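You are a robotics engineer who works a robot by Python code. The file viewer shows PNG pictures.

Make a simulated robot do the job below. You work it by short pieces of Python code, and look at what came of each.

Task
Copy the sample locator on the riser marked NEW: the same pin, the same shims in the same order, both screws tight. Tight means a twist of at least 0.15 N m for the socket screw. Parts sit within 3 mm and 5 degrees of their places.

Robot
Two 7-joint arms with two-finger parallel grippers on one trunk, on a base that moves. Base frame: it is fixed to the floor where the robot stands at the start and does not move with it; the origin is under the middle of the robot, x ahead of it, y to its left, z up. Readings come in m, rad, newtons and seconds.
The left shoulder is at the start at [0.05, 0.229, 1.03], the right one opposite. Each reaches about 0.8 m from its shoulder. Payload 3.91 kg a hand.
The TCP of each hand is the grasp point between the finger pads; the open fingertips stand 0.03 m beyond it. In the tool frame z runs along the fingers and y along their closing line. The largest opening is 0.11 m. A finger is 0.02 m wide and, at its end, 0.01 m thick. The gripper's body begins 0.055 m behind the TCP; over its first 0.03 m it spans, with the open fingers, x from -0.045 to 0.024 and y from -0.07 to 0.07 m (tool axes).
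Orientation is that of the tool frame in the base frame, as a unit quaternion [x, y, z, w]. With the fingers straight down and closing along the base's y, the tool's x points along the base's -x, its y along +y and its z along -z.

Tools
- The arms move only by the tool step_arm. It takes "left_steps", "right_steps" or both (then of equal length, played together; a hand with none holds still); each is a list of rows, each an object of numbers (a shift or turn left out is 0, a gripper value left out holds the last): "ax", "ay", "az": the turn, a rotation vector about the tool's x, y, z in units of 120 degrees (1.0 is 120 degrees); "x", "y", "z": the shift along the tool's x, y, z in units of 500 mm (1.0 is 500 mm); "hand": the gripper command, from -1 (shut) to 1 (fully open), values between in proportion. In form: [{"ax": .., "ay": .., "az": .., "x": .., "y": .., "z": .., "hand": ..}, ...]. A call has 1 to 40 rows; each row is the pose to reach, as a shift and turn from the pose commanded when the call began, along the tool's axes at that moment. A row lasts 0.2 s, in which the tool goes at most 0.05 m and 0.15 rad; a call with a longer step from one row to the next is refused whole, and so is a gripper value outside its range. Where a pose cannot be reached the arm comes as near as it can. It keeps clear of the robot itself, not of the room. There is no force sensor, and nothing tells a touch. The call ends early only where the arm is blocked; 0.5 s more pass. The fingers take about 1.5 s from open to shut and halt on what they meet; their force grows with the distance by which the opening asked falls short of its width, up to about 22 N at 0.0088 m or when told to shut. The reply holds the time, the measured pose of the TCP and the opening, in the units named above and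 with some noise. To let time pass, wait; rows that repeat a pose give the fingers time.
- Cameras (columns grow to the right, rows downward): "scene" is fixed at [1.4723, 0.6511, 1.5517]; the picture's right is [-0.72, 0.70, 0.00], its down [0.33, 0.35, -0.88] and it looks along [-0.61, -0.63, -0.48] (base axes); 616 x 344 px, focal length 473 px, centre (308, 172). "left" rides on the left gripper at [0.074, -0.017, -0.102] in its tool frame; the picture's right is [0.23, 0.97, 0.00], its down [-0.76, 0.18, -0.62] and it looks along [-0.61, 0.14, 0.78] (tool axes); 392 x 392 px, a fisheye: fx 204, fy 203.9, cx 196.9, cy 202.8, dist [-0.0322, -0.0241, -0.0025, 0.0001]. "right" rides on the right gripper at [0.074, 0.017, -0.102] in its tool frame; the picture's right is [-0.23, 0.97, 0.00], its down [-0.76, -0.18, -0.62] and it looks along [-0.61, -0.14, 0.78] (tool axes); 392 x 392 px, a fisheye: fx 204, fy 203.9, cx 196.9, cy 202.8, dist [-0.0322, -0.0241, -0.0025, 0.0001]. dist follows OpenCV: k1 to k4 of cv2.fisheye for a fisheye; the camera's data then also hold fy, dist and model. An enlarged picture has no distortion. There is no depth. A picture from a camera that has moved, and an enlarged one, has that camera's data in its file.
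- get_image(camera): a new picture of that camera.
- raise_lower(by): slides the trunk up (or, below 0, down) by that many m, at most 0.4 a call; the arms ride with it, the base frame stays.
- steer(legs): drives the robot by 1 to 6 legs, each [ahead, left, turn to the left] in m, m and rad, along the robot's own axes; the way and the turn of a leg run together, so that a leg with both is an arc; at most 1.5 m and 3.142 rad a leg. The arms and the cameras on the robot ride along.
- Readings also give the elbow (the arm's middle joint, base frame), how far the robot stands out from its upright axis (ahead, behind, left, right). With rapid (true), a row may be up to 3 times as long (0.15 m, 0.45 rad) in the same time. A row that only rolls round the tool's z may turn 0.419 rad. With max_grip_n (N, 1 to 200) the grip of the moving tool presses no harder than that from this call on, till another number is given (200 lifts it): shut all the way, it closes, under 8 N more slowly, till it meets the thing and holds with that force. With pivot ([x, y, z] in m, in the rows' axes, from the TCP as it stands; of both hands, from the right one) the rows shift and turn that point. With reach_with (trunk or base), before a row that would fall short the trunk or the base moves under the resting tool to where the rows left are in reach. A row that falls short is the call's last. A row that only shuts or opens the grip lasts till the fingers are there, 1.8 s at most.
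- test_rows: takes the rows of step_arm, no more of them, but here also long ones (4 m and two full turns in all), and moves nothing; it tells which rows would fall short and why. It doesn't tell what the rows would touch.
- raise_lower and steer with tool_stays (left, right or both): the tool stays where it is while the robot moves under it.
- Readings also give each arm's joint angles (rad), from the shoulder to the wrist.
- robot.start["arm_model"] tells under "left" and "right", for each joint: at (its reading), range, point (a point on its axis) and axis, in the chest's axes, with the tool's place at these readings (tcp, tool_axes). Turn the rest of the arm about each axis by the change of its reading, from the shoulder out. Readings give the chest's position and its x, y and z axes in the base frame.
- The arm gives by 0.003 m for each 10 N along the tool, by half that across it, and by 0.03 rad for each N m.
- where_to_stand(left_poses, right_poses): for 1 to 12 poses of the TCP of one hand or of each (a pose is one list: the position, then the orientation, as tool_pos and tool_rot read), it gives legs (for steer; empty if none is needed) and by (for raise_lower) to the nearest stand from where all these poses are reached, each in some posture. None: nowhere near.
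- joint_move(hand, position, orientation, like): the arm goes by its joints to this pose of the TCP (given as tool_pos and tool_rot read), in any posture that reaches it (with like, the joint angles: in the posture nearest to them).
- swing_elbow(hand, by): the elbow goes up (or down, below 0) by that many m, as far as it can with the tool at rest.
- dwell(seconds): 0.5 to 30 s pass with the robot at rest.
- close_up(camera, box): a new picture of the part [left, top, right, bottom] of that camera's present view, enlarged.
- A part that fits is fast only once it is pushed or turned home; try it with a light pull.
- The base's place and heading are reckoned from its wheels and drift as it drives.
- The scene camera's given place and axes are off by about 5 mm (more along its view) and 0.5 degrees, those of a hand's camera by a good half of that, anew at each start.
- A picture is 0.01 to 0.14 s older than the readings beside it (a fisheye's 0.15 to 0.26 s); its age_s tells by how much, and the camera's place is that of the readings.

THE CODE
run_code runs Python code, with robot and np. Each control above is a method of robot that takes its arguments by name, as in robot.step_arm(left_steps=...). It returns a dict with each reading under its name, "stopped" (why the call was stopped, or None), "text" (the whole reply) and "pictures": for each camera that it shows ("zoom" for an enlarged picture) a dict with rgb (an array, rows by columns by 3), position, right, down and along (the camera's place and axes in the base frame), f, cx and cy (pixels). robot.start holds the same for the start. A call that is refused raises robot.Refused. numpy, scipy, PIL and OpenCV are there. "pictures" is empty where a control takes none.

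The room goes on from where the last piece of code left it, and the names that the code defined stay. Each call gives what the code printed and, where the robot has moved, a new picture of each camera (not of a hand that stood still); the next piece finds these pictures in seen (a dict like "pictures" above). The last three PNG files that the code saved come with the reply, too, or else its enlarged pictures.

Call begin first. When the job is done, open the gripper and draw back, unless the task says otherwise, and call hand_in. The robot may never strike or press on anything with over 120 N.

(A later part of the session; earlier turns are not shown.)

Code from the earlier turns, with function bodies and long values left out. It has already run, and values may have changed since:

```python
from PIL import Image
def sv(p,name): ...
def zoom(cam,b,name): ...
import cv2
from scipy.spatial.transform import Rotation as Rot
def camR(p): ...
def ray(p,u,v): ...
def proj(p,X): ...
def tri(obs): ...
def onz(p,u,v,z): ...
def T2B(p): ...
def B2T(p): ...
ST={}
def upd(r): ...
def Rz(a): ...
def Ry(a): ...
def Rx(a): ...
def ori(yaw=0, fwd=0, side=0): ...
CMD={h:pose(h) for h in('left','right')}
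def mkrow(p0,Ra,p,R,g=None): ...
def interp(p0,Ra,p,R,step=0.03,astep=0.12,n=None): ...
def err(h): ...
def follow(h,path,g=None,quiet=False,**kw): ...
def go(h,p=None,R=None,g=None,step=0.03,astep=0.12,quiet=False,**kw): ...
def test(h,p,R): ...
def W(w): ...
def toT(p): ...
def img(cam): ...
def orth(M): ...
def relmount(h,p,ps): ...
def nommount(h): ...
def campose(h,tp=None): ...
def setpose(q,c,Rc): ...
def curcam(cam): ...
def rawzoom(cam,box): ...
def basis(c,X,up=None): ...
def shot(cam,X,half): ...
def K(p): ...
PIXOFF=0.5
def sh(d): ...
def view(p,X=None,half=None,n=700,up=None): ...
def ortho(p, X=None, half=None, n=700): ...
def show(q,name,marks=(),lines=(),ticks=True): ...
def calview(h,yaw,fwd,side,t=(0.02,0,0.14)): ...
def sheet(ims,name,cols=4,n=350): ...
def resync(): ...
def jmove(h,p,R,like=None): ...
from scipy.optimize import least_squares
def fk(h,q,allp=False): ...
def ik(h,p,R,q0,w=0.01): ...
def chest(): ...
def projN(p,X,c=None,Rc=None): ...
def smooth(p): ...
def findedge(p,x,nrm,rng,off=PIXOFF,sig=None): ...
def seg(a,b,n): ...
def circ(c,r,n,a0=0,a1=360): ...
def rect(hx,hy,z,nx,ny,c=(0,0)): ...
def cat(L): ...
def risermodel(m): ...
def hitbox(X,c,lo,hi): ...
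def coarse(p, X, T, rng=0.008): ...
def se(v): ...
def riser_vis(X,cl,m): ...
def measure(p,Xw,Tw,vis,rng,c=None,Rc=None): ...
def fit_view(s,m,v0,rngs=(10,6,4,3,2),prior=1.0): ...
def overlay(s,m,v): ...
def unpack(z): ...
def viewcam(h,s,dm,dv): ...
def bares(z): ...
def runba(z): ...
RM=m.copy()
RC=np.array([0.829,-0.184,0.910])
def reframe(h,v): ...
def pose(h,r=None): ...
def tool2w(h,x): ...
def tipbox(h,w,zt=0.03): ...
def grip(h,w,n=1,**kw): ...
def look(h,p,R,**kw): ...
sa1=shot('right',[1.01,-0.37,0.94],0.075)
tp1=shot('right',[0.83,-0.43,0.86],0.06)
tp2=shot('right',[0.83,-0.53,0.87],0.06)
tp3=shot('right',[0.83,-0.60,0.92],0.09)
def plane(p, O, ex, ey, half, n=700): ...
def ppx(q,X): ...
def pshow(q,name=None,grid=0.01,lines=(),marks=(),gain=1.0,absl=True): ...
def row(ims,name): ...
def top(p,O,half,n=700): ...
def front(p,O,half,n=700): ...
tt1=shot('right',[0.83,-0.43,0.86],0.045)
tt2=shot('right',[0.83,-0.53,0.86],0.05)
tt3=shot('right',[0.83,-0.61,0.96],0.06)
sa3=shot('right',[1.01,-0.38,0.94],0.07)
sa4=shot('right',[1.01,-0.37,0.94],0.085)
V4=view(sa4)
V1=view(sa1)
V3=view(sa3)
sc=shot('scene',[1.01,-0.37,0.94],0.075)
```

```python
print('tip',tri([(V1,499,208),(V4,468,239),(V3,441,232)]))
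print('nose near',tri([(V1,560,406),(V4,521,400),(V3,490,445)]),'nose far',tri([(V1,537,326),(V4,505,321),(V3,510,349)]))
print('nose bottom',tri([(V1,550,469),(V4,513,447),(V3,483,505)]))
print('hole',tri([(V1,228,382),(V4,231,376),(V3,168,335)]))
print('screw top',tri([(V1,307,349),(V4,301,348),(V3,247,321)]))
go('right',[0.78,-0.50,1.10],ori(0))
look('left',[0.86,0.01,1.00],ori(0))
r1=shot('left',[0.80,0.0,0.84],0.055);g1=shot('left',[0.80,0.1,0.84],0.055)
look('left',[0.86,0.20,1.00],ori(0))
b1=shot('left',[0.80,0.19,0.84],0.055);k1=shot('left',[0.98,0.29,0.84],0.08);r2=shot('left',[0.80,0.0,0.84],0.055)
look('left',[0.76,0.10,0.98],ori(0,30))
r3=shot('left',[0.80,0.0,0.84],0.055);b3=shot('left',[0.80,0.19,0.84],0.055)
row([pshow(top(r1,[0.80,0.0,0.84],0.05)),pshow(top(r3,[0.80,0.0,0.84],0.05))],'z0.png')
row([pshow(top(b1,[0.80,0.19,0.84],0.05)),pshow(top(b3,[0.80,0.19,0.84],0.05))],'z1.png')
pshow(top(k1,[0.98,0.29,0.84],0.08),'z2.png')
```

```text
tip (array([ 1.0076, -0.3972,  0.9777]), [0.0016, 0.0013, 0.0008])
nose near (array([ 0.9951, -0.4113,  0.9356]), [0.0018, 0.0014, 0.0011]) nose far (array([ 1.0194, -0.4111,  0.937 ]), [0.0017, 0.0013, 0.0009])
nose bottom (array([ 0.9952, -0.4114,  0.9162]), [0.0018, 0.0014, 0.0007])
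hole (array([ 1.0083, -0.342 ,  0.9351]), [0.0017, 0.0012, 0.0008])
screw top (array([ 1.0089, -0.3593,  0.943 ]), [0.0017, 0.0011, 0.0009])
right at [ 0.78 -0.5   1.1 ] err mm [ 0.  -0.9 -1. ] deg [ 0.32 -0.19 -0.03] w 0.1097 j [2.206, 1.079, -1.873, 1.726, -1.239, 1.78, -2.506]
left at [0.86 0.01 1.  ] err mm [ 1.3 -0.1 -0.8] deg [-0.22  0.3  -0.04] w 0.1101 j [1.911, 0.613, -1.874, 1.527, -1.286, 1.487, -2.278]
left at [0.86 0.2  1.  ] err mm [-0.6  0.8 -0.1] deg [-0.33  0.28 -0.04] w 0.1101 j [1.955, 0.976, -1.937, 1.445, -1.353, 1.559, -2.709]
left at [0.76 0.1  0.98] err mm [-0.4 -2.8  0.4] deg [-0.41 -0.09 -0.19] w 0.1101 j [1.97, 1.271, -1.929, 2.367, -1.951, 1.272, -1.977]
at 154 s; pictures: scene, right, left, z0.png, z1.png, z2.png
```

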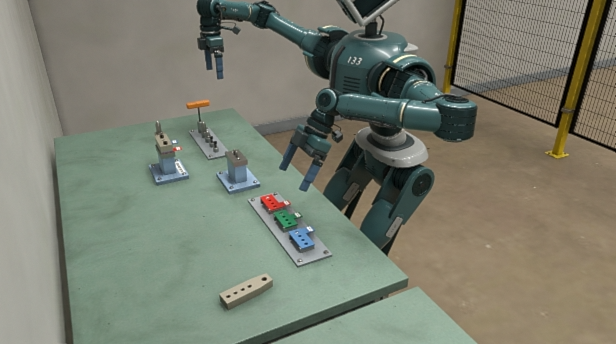

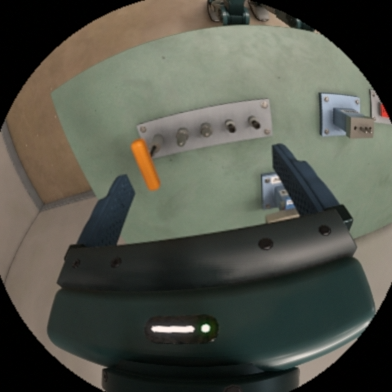

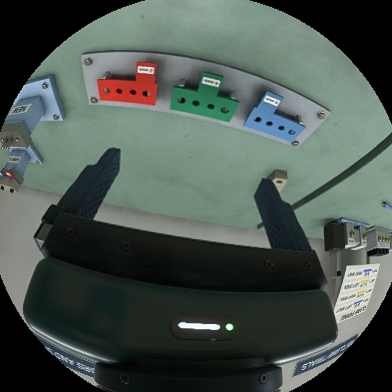

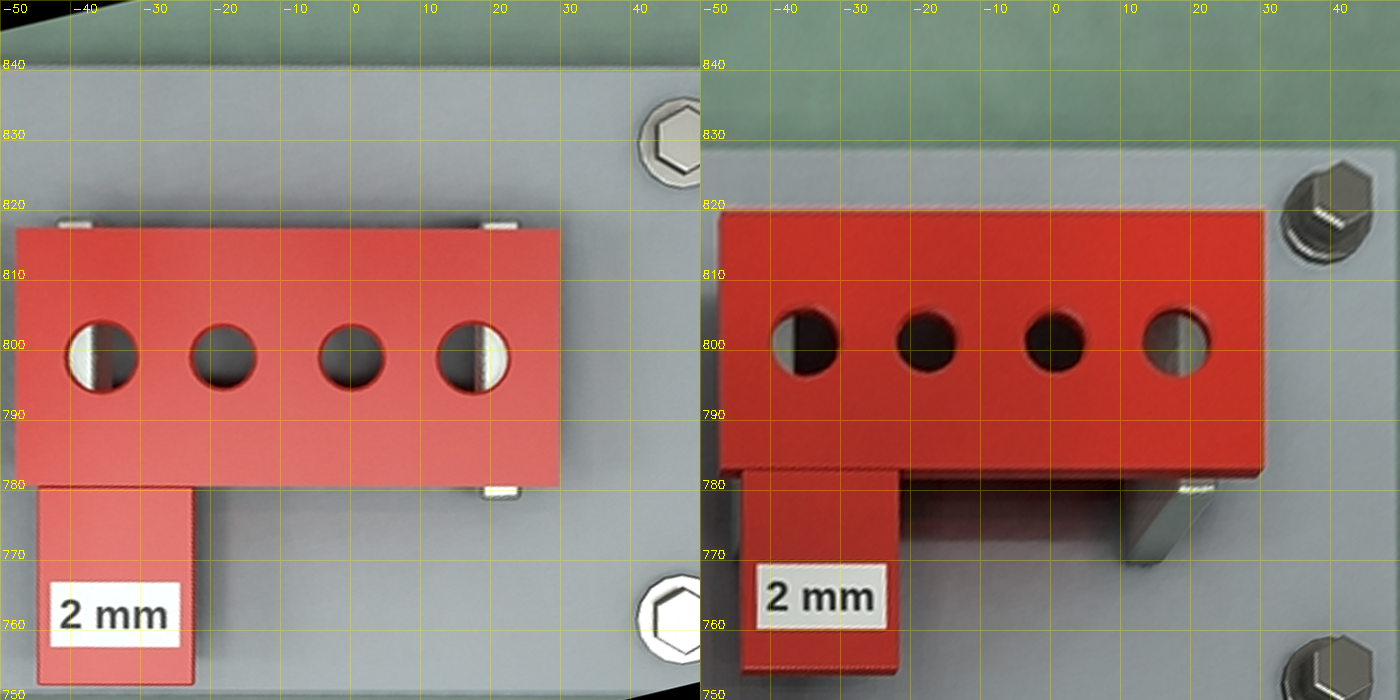

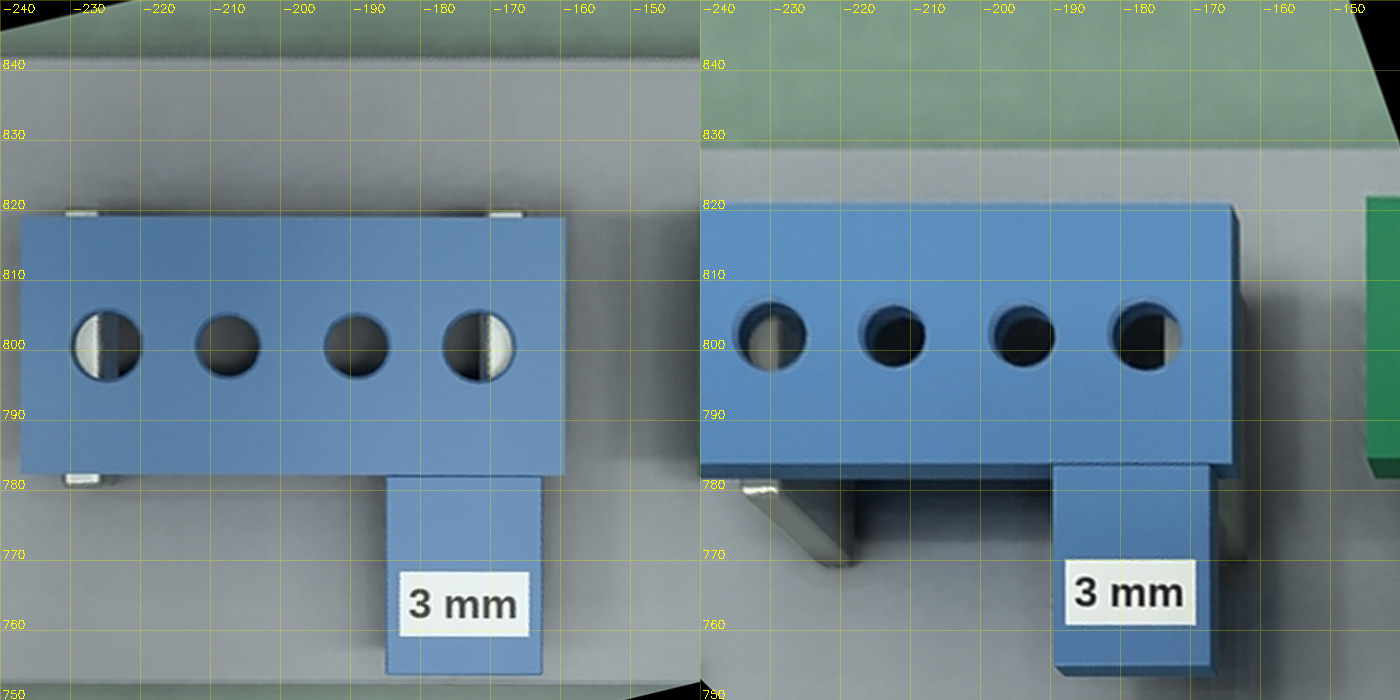

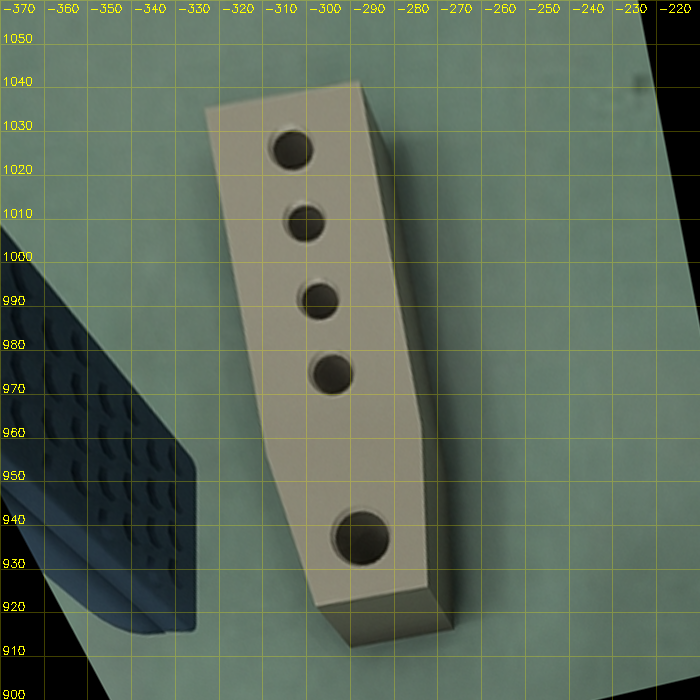

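```python
def shimmodel(side,rh=(0.0047,0.0051)):
    t0,t1=sorted((side*0.013,side*0.035));hx,hy=0.018,0.038
    L=[seg((hx,-hy,0),(hx,hy,0),24),seg((-hx,-hy,0),(hx,-hy,0),12),seg((-hx,hy,0),(hx,hy,0),12)]
    a,b=((-hy,t0) if side>0 else (t1,hy));L.append(seg((-hx,a,0),(-hx,b,0),14))
    L+=[circ((0,y,0),rh[0],14) for y in(-.009,.009)]+[circ((0,y,0),rh[1],14) for y in(-.026,.026)]
    L+=[seg((-hx,t0,0),(-.046,t0,0),6),seg((-hx,t1,0),(-.046,t1,0),6),seg((-.046,t0,0),(-.046,t1,0),6)]
    return cat(L)
def coarse2(p,X,T,rng,stp=0.0004):
    g=smooth(p);gx=np.gradient(g,axis=1);gy=np.gradient(g,axis=0);best=(-1,None)
    x0=projN(p,X);t=projN(p,X+T*1e-4)-x0;t/=np.linalg.norm(t,axis=1)[:,None];n=np.stack([-t[:,1],t[:,0]],1)
    for du in np.arange(-rng,rng+1e-9,stp):
        for dv in np.arange(-rng,rng+1e-9,stp):
            x=np.clip(np.floor(projN(p,X+[du,dv,0])).astype(int),0,[g.shape[1]-1,g.shape[0]-1])
            sc=np.sqrt(np.linalg.norm(gx[x[:,1],x[:,0]]*n[:,:1]+gy[x[:,1],x[:,0]]*n[:,1:],axis=1)).sum()
            if sc>best[0]: best=(sc,(du,dv,0))
    return np.array(best[1])
def fit(shots,model,v0,crs=0.004,rngs=(6,4,3,2,2),tilt=0.003,zsig=0.005,vis=None,quiet=False):
    X,Tn=model;v=np.array(v0,float);v00=v.copy();R00=se(v00)[0]
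    if crs:
        R,t=se(v);v[:3]+=coarse2(shots[0],X@R.T+t,Tn@R.T,crs)
    for rng in rngs:
        R,t=se(v);ms=[measure(s,X@R.T+t,Tn@R.T,np.ones(len(X),bool) if vis is None else vis(X,R.T@(s['position']-t)),rng) for s in shots]
        def f(v):
            R,t=se(v);fs=max(0.6,rng/4)
            e=np.concatenate([((projN(s,X@R.T+t)-y)*n).sum(1)[ok] for s,(y,n,ok) in zip(shots,ms)])
            e=np.sign(e)*np.sqrt(np.log1p((e/fs)**2))*fs
            return np.r_[e,Rot.from_matrix(R@R00.T).as_rotvec()[:2]/tilt,(v[2]-v00[2])/zsig]
        v=least_squares(f,v,x_scale=[1e-3]*3+[1e-2]*3).x
    e=f(v)[:-3]
    if not quiet: print('fit',(v[:3]*1000).round(2),np.degrees(v[3:]).round(2),'n',len(e),'med',np.median(abs(e)).round(2))
    return v
def dots(s,models,X=None,half=None,n=700,up=None,gain=1.0):
    q=view(s,X,half,n,up);im=np.clip(255*(q['rgb']/255.)**(1/gain),0,255).astype(np.uint8).copy()
    for (Xm,_),v in models:
        R,t=se(v)
        for x in projN(q,Xm@R.T+t): cv2.circle(im,(int(round(x[0]*16)),int(round(x[1]*16))),18,(255,255,0),-1,cv2.LINE_AA,4)
    return im
RED=shimmodel(1);BLUE=shimmodel(-1)
vr=fit([r1],RED,[0.799,0.009,0.844,0,0,0]);fit([r3],RED,vr);fit([r1,r2,r3],RED,vr)
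vb=fit([b1],BLUE,[0.800,0.198,0.845,0,0,0]);fit([b3],BLUE,vb)
go('left',[0.78,0.05,1.02],ori(0))
go('left',[0.764,0.033,1.0],ori(90),astep=0.14)
go('left',[0.764,0.033,0.98],ori(180),astep=0.14)
grip('left',0.04)
look('left',[0.764,0.033,0.90],ori(180))
r4=shot('left',[0.79,0.009,0.844],0.055);vr=fit([r4],RED,vr)
row([dots(r4,[(RED,vr)]),dots(r3,[(RED,vr)])],'z0.png')
```

```text
fit [798.68   8.71 845.74] [-0.02 -0.   -0.14] n 136 med 0.11
fit [797.91  10.12 844.35] [0.01 0.01 0.07] n 135 med 0.09
fit [798.98   9.21 842.97] [-0.09 -0.16 -0.19] n 333 med 0.6
fit [800.27 197.92 846.  ] [ 0.   -0.01 -0.14] n 136 med 0.12
fit [797.61 199.74 845.73] [ 0.03 -0.07  0.05] n 136 med 0.17
left at [0.78 0.05 1.02] err mm [ 0.3  0.5 -0.3] deg [-0.09  0.2  -0.26] w 0.1101 j [2.03, 0.869, -1.876, 1.892, -1.279, 1.534, -2.171]
left at [0.764 0.033 1.   ] err mm [-0.2  0.2 -0.2] deg [-0.24  0.2  -0.1 ] w 0.1101 j [2.098, 0.833, -2.002, 1.969, -1.257, 1.421, -0.534]
left at [0.764 0.033 0.98 ] err mm [ 0.5 -0.9  0.6] deg [-0.3   0.06  0.09] w 0.1101 j [2.169, 0.785, -2.164, 1.981, -1.239, 1.29, 1.03]
left width 0.0397
left at [0.764 0.033 0.9  ] err mm [ 0.9 -1.4 -0.8] deg [-0.19  0.07 -0.04] w 0.0397 j [1.986, 0.77, -2.21, 1.984, -1.419, 1.152, 1.091]
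fit [799.04   9.1  846.07] [-0.04 -0.01 -0.22] n 136 med 0.24
at 164 s; pictures: scene, left, z0.png
```

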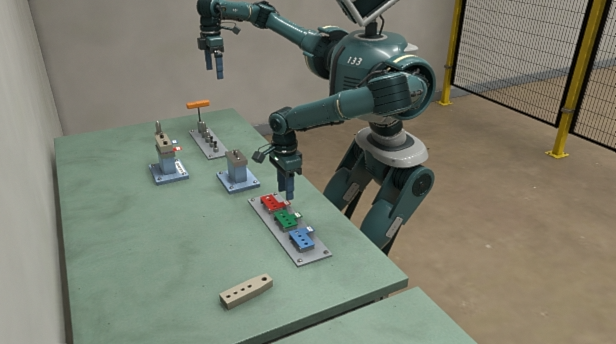

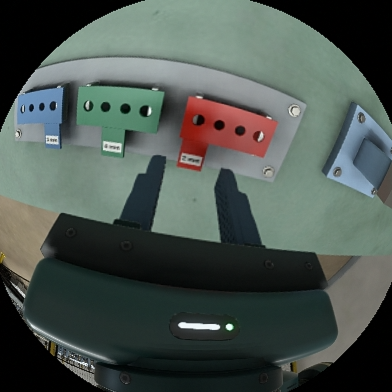

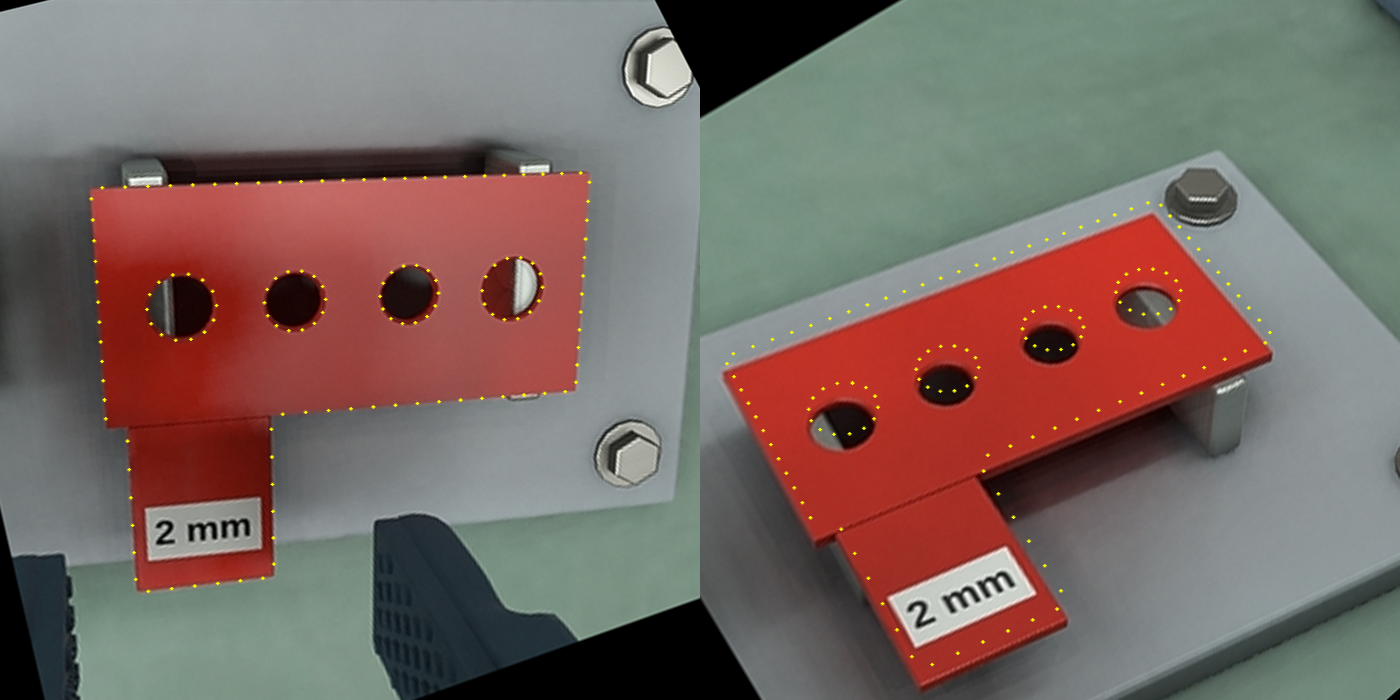

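```python
go('left',[0.764,0.033,0.869],ori(180),step=0.008);upd(robot.dwell(seconds=0.5))
r5=shot('left',[0.79,0.009,0.844],0.055);vr=fit([r5],RED,vr,crs=0.002)
d=np.array([vr[0]-0.035,vr[1]+0.024,0.869]);print(d)
go('left',d,ori(180),step=0.008)
grip('left',0.0,max_grip_n=20);upd(robot.dwell(seconds=0.5))
r6=shot('left',[0.79,0.009,0.844],0.055);vr=fit([r6],RED,vr,crs=0.002,tilt=0.05)
row([dots(r5,[]),dots(r6,[(RED,vr)])],'z0.png')
```

```text
left at [0.764 0.033 0.869] err mm [ 0.3 -1.9  0.6] deg [-0.19  0.07 -0.04] w 0.0397 j [1.869, 0.777, -2.176, 1.963, -1.513, 1.133, 1.114]
fit [798.57   8.52 845.92] [-0.05 -0.02 -0.24] n 135 med 0.27
[0.7636 0.0325 0.869 ]
left at [0.7636 0.0325 0.869 ] err mm [ 0.3 -1.4 -0.4] deg [-0.19  0.07 -0.04] w 0.0397 j [1.869, 0.777, -2.176, 1.967, -1.515, 1.133, 1.119]
left width 0.0211
fit [798.79   8.42 845.95] [-0.1  -0.04 -0.32] n 134 med 0.24
at 167 s; pictures: scene, left, z0.png
```

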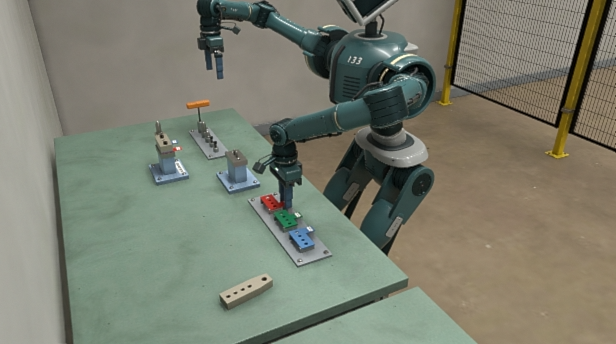

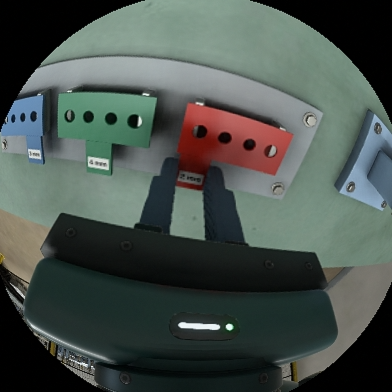

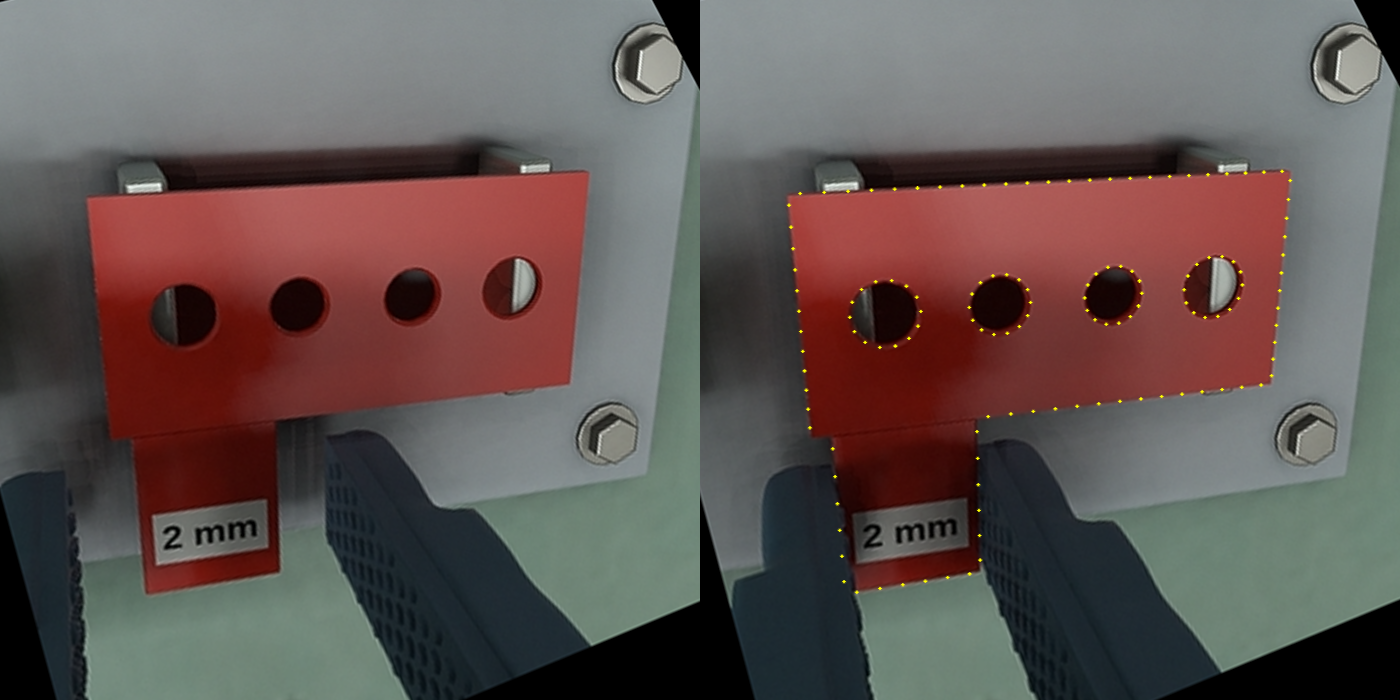

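```python
def inhand(h,v):
    R,t=se(v);p,Rt=CMD[h];return Rt.T@(t-p),Rt.T@R
def fromhand(h,ih):
    p,Rt=CMD[h];return np.r_[p+Rt@ih[0],Rot.from_matrix(Rt@ih[1]).as_rotvec()]
def toolfor(ih,v):
    R,t=se(v);Rt=R@ih[1].T;return t-Rt@ih[0],Rt
ih=inhand('left',vr);print(ih[0]*1000)
go('left',CMD['left'][0]+[0,0,0.02],step=0.005)
go('left',CMD['left'][0]+[0,0,0.095],step=0.02);upd(robot.dwell(seconds=0.5))
s=shot('left',fromhand('left',ih)[:3],0.055);v=fit([s],RED,fromhand('left',ih),crs=0.002,tilt=0.05);ih=inhand('left',v);print(ih[0]*1000)
go('left',*toolfor(ih,[0.829,-0.184,0.96,0,0,0]),step=0.02);upd(robot.dwell(seconds=0.5))
RIS=risermodel(RM)
def mkvis(boxes):
    # boxes: (pose v, lo, hi) of things that may hide the riser
    def vis(X,cl):
        ok=riser_vis(X,cl,RM)
        for vv,lo,hi in boxes:
            R,t=se(vv);ok&=~hitbox((X+RC-t)@R,R.T@(cl+RC-t),lo,hi)
        return ok
    return vis
def fingerbox(h):
    p,R=CMD[h];w=ST[h+'_grip_width']/2;vv=np.r_[p,Rot.from_matrix(R).as_rotvec()]
    return [(vv,(-.013,w-.002,-.06),(.013,w+.02,.032)),(vv,(-.013,-w-.02,-.06),(.013,-w+.002,.032))]
def shimbox(v,side): 
    t0,t1=sorted((side*0.012,side*0.036))
    return [(v,(-.019,-.039,-.004),(.019,.039,.001)),(v,(-.047,t0,-.004),(0,t1,.001))]
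def both(model,side,extra=()):
    global ih
    s=shot('left',fromhand('left',ih)[:3],0.055);v=fit([s],model,fromhand('left',ih),crs=0.002,tilt=0.05);ih=inhand('left',v)
    s2=shot('left',RC+[0,0,-0.03],0.085)
    w=fit([s2],RIS,np.r_[RC,0,0,0],crs=0,rngs=(8,6,4,3,2),vis=mkvis(shimbox(v,side)+fingerbox('left')+list(extra)))
    print('rel',(v[:3]-w[:3])*1000,np.degrees(v[3:]-w[3:]))
    row([dots(s,[(model,v)]),dots(s2,[(RIS,w)])],'z0.png');return v,w
v,w=both(RED,1)
```

```text
[35.2241 24.1008 23.0489]
left at [0.7636 0.0325 0.889 ] err mm [-1.4 -0.9 -0.3] deg [-0.19  0.07 -0.04] w 0.0211 j [1.908, 0.794, -2.154, 1.984, -1.48, 1.175, 1.107]
left at [0.7636 0.0325 0.984 ] err mm [-0.4 -1.2  1.6] deg [-0.19  0.07 -0.04] w 0.0211 j [2.072, 0.833, -2.028, 1.983, -1.292, 1.381, 1.052]
fit [799.05   8.39 961.18] [ 0.23  0.05 -0.28] n 136 med 0.35
[35.4849 24.1315 22.8193]
left at [ 0.7934 -0.16    0.9827] err mm [-1.1 -0.1  0.6] deg [ 0.05  0.13 -0.32] w 0.0211 j [1.965, 0.225, -1.92, 1.599, -1.18, 1.325, 1.26]
fit [ 829.   -183.93  960.29] [ 0.3  -0.55  0.09] n 134 med 0.34
fit [ 828.97 -185.08  910.69] [-0.2  -0.09  0.19] n 110 med 0.12
rel [ 0.0366  1.1505 49.5992] [ 0.5011 -0.4587 -0.1035]
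at 173 s; pictures: scene, left, z0.png
```

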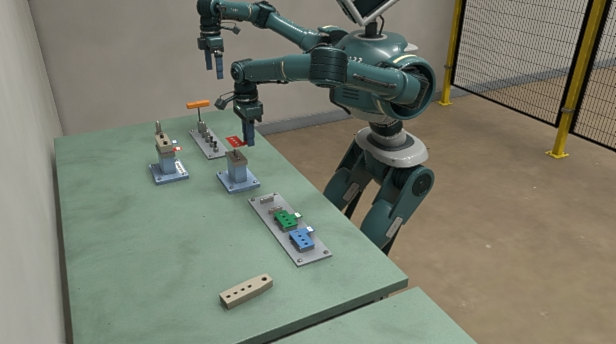

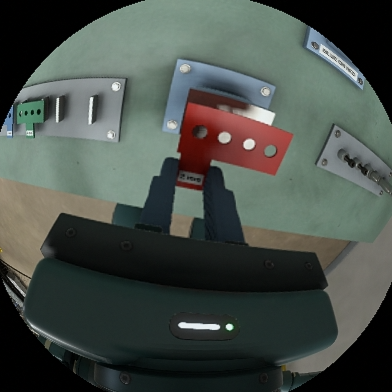

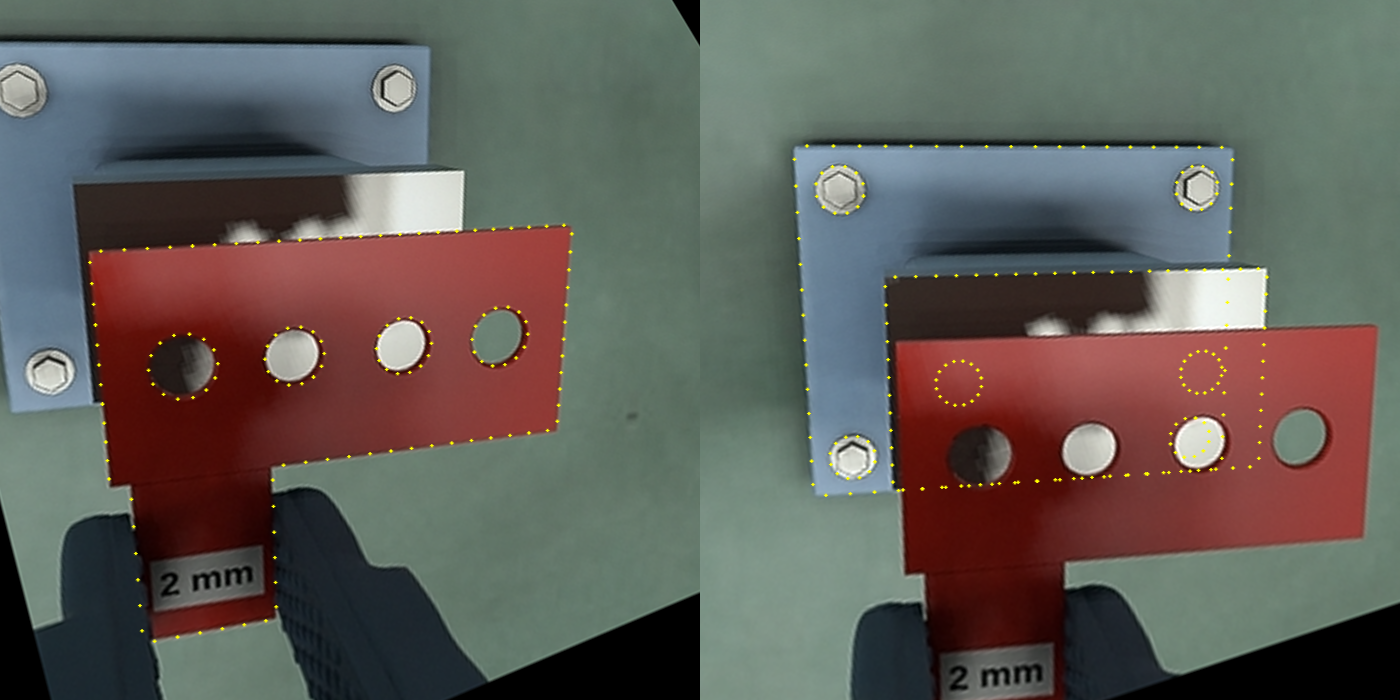

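```python
def shift(h,d,**kw):
    r=go(h,CMD[h][0]+np.array(d,float),**kw);upd(robot.dwell(seconds=0.5));return r
shift('left',[-(v[0]-w[0]),-(v[1]-w[1]),-0.019],step=0.006)
v,w=both(RED,1)
sc=shot('scene',RC+[0,0,0.01],0.06);show(view(sc),'z1.png')
```

```text
left at [ 0.7933 -0.1611  0.9637] err mm [ 0.4 -1.4 -0.4] deg [ 0.05  0.13 -0.32] w 0.0211 j [1.934, 0.215, -1.941, 1.6, -1.21, 1.293, 1.271]
fit [ 828.72 -185.13  940.8 ] [-0.3  -0.26  0.11] n 133 med 0.24
fit [ 828.74 -184.49  910.32] [-0.21 -0.1   0.2 ] n 109 med 0.12
rel [-0.0208 -0.6412 30.4764] [-0.0861 -0.1597 -0.0942]
at 175 s; pictures: scene, left, z0.png, z1.png
```

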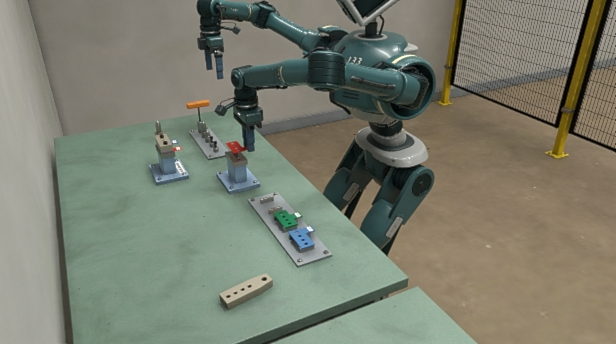

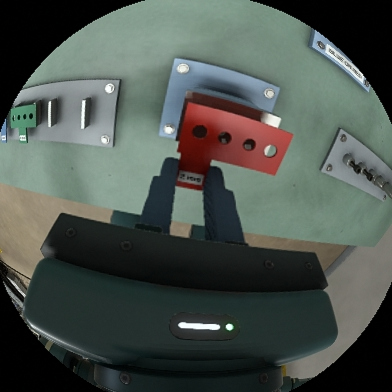

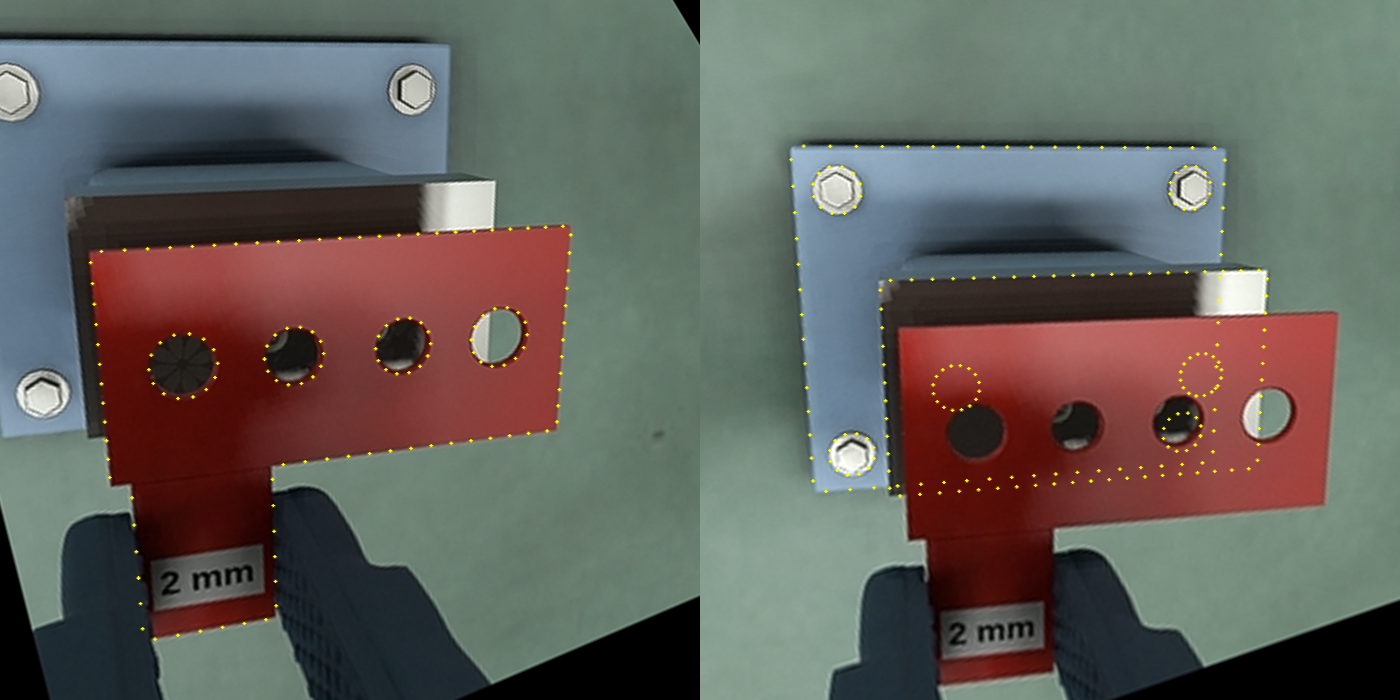

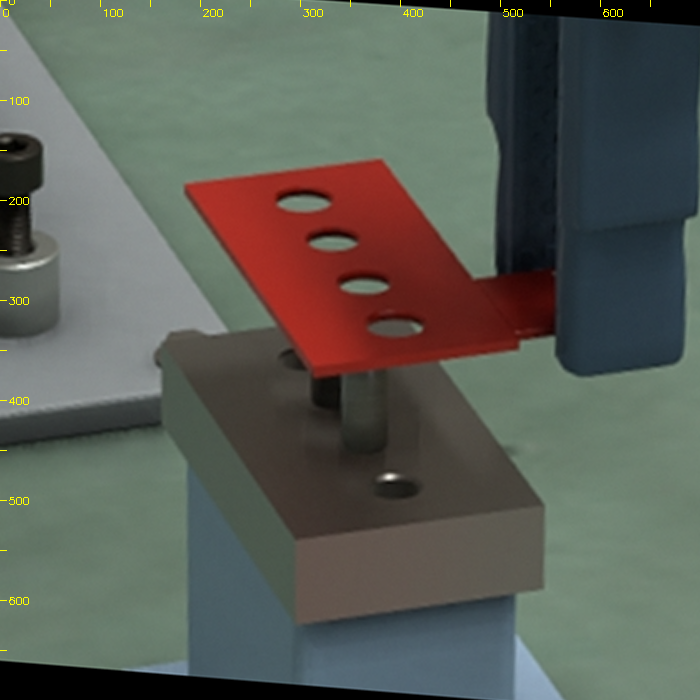

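```python
shift('left',[0,0.0004,-0.012],step=0.004)
v,w=both(RED,1)
if abs(v[:2]-w[:2]).max()<0.001 and abs(np.degrees(v[3:5])).max()<1.5:
    shift('left',[-(v[0]-w[0])*.7,-(v[1]-w[1])*.7,-0.010],step=0.003)
    v,w=both(RED,1)
sc=shot('scene',RC+[0,0,0.01],0.06);show(view(sc),'z1.png')
```

```text
left at [ 0.7933 -0.1607  0.9517] err mm [-1.1 -1.5  0.5] deg [ 0.05  0.13 -0.32] w 0.0211 j [1.916, 0.213, -1.953, 1.606, -1.227, 1.272, 1.278]
fit [ 828.71 -184.69  928.78] [-0.35 -0.24  0.12] n 136 med 0.17
fit [ 829.01 -184.52  910.39] [-0.23 -0.04  0.19] n 108 med 0.12
rel [-0.2983 -0.1655 18.3856] [-0.1141 -0.1999 -0.0692]
left at [ 0.7935 -0.1606  0.9417] err mm [-0.6 -0.6  1.4] deg [ 0.05  0.13 -0.32] w 0.0211 j [1.901, 0.211, -1.963, 1.607, -1.243, 1.257, 1.283]
fit [ 828.81 -184.54  918.38] [-0.96  0.1   0.24] n 132 med 0.13
fit [ 828.98 -184.65  910.18] [-0.22 -0.05  0.16] n 109 med 0.11
rel [-0.1661  0.1151  8.198 ] [-0.7417  0.1473  0.0775]
at 178 s; pictures: scene, left, z0.png, z1.png
```

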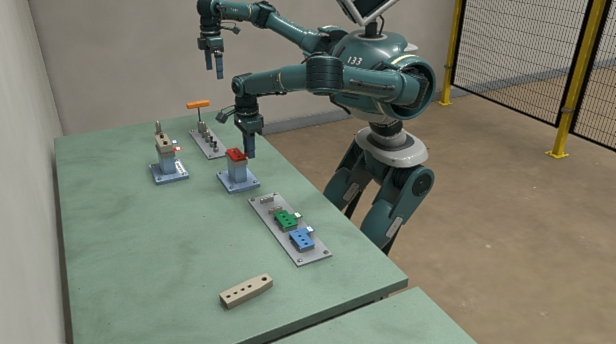

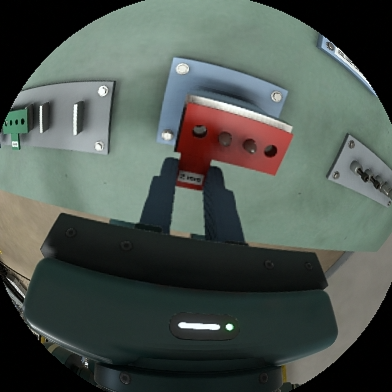

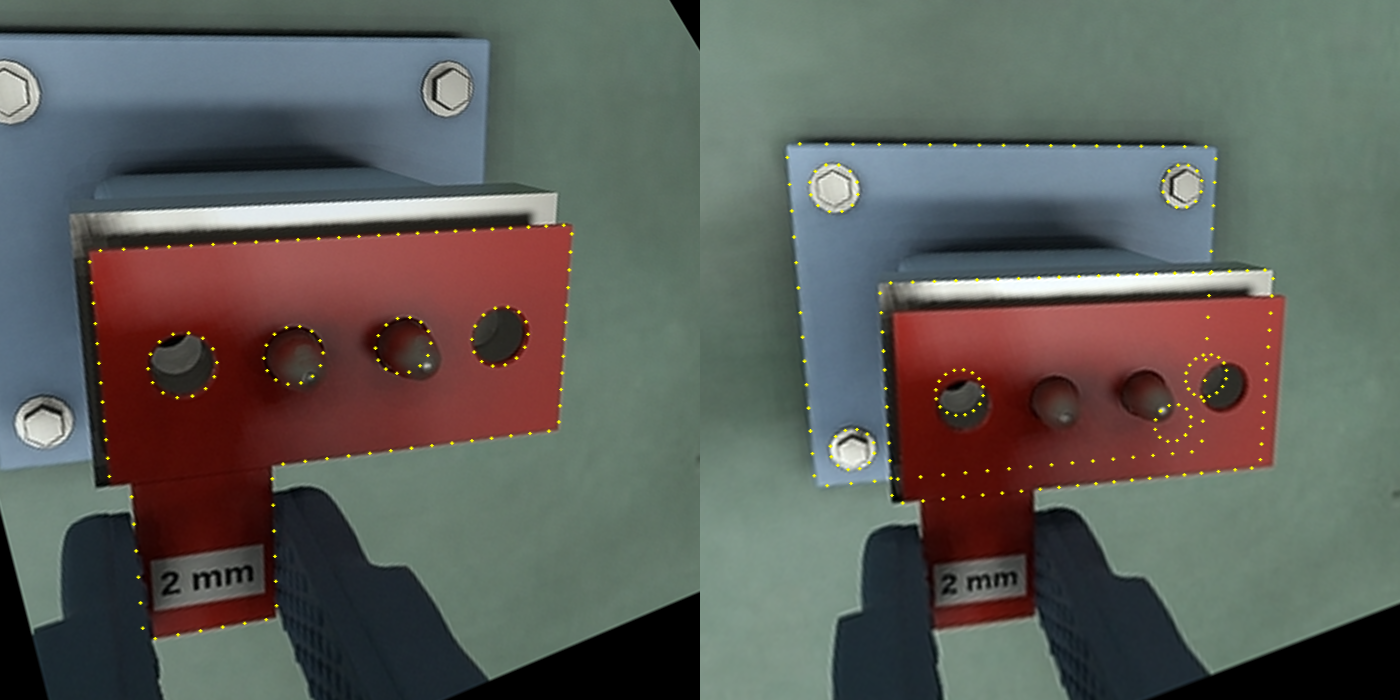

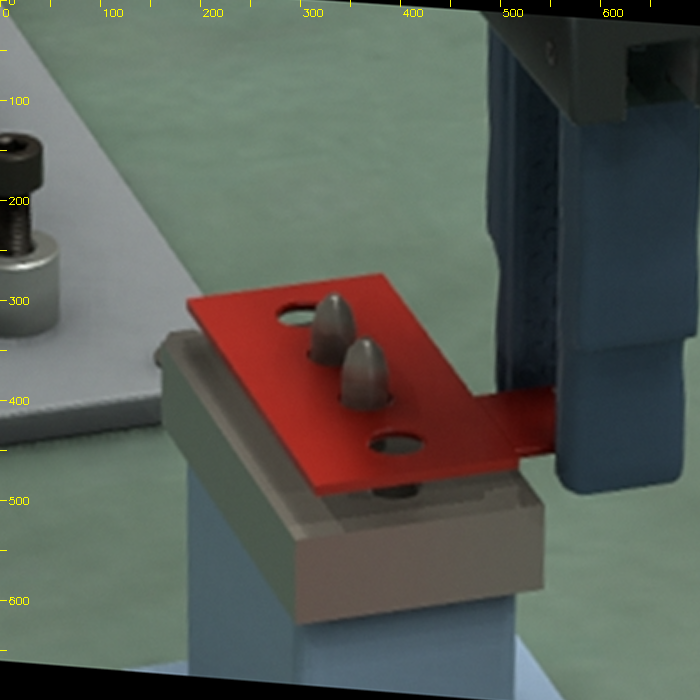

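```python
shift('left',[0,0,-0.006],step=0.002)
v,w=both(RED,1)
grip('left',0.036)
shift('left',[0,0,0.05],step=0.01)
s=shot('left',RC,0.055);v=fit([s],RED,np.r_[RC+[0,0,.002],0,0,0],crs=0.002,tilt=0.05)
sc=shot('scene',RC+[0,0,0.01],0.06);row([dots(s,[]),dots(sc,[])],'z1.png')
```

```text
left at [ 0.7935 -0.1606  0.9357] err mm [-1.8  0.6  0.4] deg [ 0.05  0.13 -0.32] w 0.0211 j [1.89, 0.209, -1.972, 1.609, -1.253, 1.246, 1.286]
fit [ 829.06 -184.53  912.6 ] [-0.54  0.47  0.02] n 127 med 0.29
fit [ 829.18 -184.91  910.37] [-0.21 -0.05  0.15] n 123 med 0.09
rel [-0.1174  0.3812  2.2328] [-0.3256  0.5225 -0.1305]
left width 0.0362
left at [ 0.7935 -0.1606  0.9857] err mm [-0.7 -0.7 -1.2] deg [ 0.05  0.13 -0.32] w 0.0362 j [1.962, 0.225, -1.908, 1.593, -1.183, 1.337, 1.26]
fit [ 829.11 -183.87  912.95] [-0.55  0.48  0.11] n 131 med 0.23
at 182 s; pictures: scene, left, z0.png, z1.png
```

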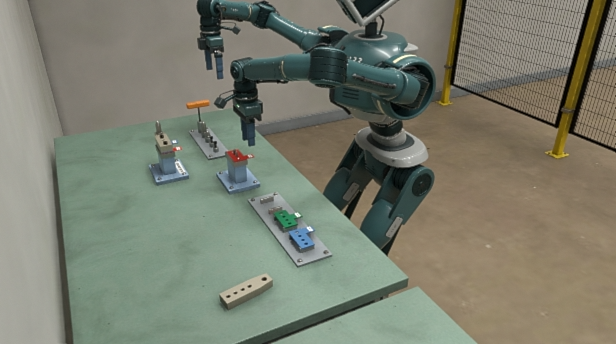

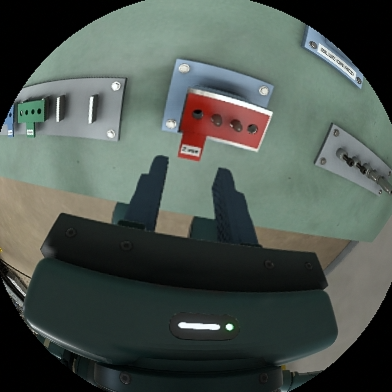

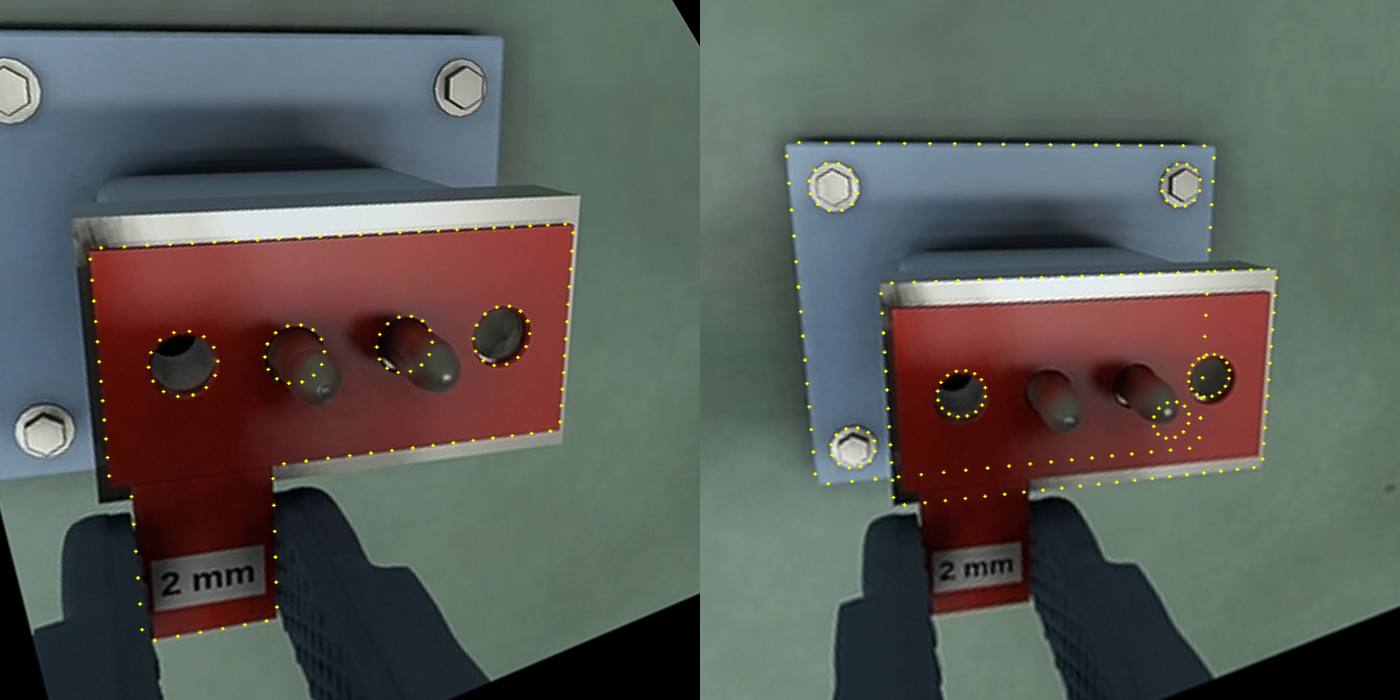

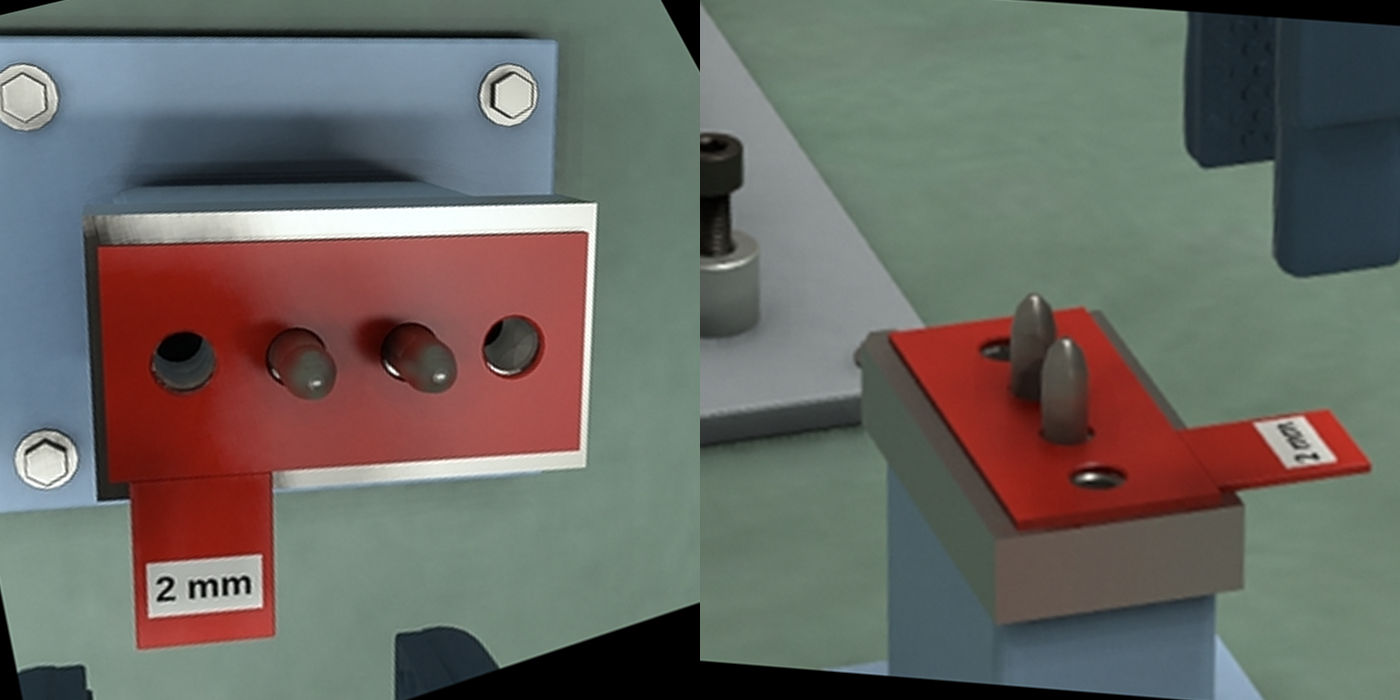

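```python
go('left',[0.764,0.174,0.99],ori(180))
look('left',[0.764,0.174,0.90],ori(180),step=0.02)
s=shot('left',[0.79,0.198,0.846],0.055);vb=fit([s],BLUE,[0.799,0.198,0.846,0,0,0])
go('left',[vb[0]-0.035,vb[1]-0.024,0.870],ori(180),step=0.008);upd(robot.dwell(seconds=0.5))
s=shot('left',[0.79,0.198,0.846],0.055);vb=fit([s],BLUE,vb,crs=0.002)
Image.fromarray(dots(s,[(BLUE,vb)])).save('z0.png')
```

```text
left at [0.764 0.174 0.99 ] err mm [-1.4  0.4 -1.4] deg [-0.3   0.06 -0.04] w 0.0362 j [2.149, 1.196, -2.087, 1.915, -1.37, 1.531, 0.667]
left at [0.764 0.174 0.9  ] err mm [-1.1 -0.8 -0.6] deg [-0.19  0.07 -0.04] w 0.0362 j [1.957, 1.189, -2.147, 1.927, -1.511, 1.325, 0.693]
fit [799.53 198.56 846.28] [-0.    0.01 -0.04] n 135 med 0.31
left at [0.7645 0.1746 0.87  ] err mm [-1.   0.2 -0.6] deg [-0.19  0.07 -0.04] w 0.0362 j [1.885, 1.175, -2.164, 1.906, -1.555, 1.25, 0.698]
fit [799.57 198.19 846.42] [ 0.01 -0.02 -0.08] n 132 med 0.22
at 189 s; pictures: scene, left, z0.png
```

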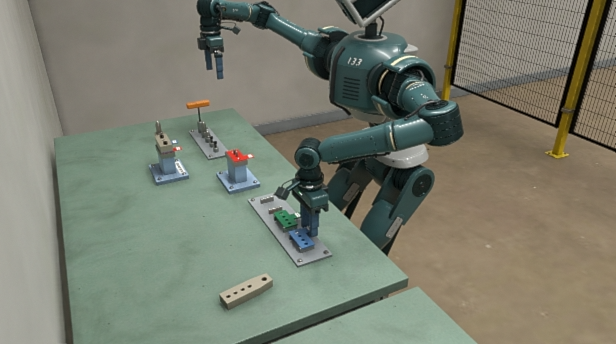

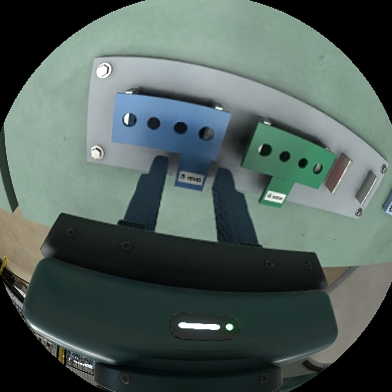

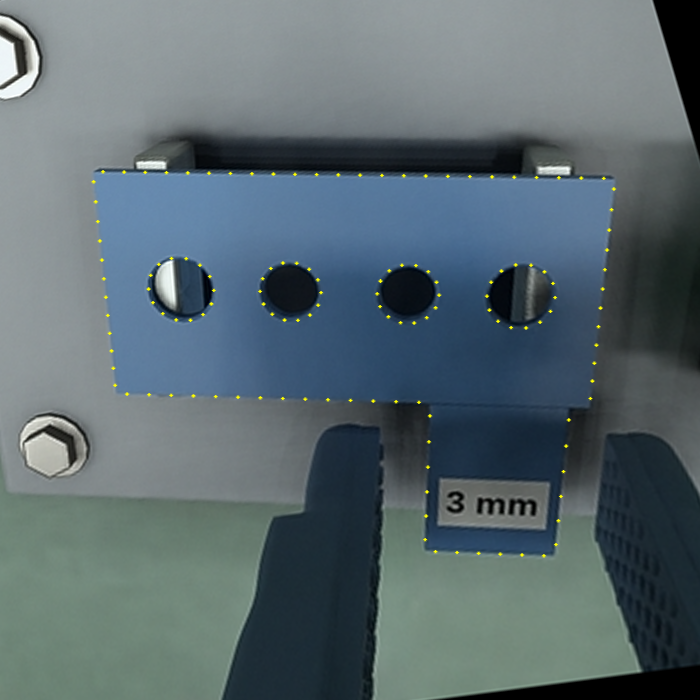

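```python
grip('left',0.0,max_grip_n=20);upd(robot.dwell(seconds=0.5))
ih=inhand('left',vb)
go('left',CMD['left'][0]+[0,0,0.02],step=0.005)
go('left',CMD['left'][0]+[0,0,0.10],step=0.02);upd(robot.dwell(seconds=0.5))
s=shot('left',fromhand('left',ih)[:3],0.055);v=fit([s],BLUE,fromhand('left',ih),crs=0.002,tilt=0.05);ih=inhand('left',v);print(ih[0]*1000)
assert abs(np.degrees(v[3:5])).max()<2
go('left',*toolfor(ih,[0.829,-0.1845,0.965,0,0,0]),step=0.02)
shift('left',[0,0,-0.02],step=0.006)
redb=shimbox(np.r_[RC+[0,0,.002],0,0,0],1)[1:]
v,w=both(BLUE,-1,redb)
```

```text
left width 0.021
left at [0.7645 0.1746 0.89  ] err mm [ 0.5 -0.8 -0.6] deg [-0.19  0.07 -0.04] w 0.021 j [1.92, 1.187, -2.136, 1.916, -1.529, 1.306, 0.691]
left at [0.7645 0.1746 0.99  ] err mm [-1.3 -0.6  1. ] deg [-0.19  0.07 -0.04] w 0.021 j [2.089, 1.204, -2.018, 1.916, -1.388, 1.553, 0.672]
fit [799.52 198.52 966.34] [-0.55 -0.71 -0.04] n 134 med 0.16
[ 34.9891 -23.9651  23.6568]
left at [ 0.7943 -0.2087  0.9889] err mm [-1.6 -0.5  0.6] deg [-0.32 -0.34  0.05] w 0.021 j [1.92, 0.084, -1.847, 1.452, -1.185, 1.395, 1.288]
left at [ 0.7943 -0.2087  0.9689] err mm [-0.4 -1.5  1. ] deg [-0.16  0.15  0.05] w 0.021 j [1.887, 0.077, -1.868, 1.45, -1.206, 1.37, 1.29]
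fit [ 829.27 -184.42  944.9 ] [-0.09  0.92  0.45] n 133 med 0.35
fit [ 829.26 -184.53  909.94] [-0.05 -0.11 -0.07] n 78 med 0.15
rel [ 0.0081  0.1172 34.9561] [-0.0393  1.0287  0.5272]
at 200 s; pictures: scene, left, z0.png
```

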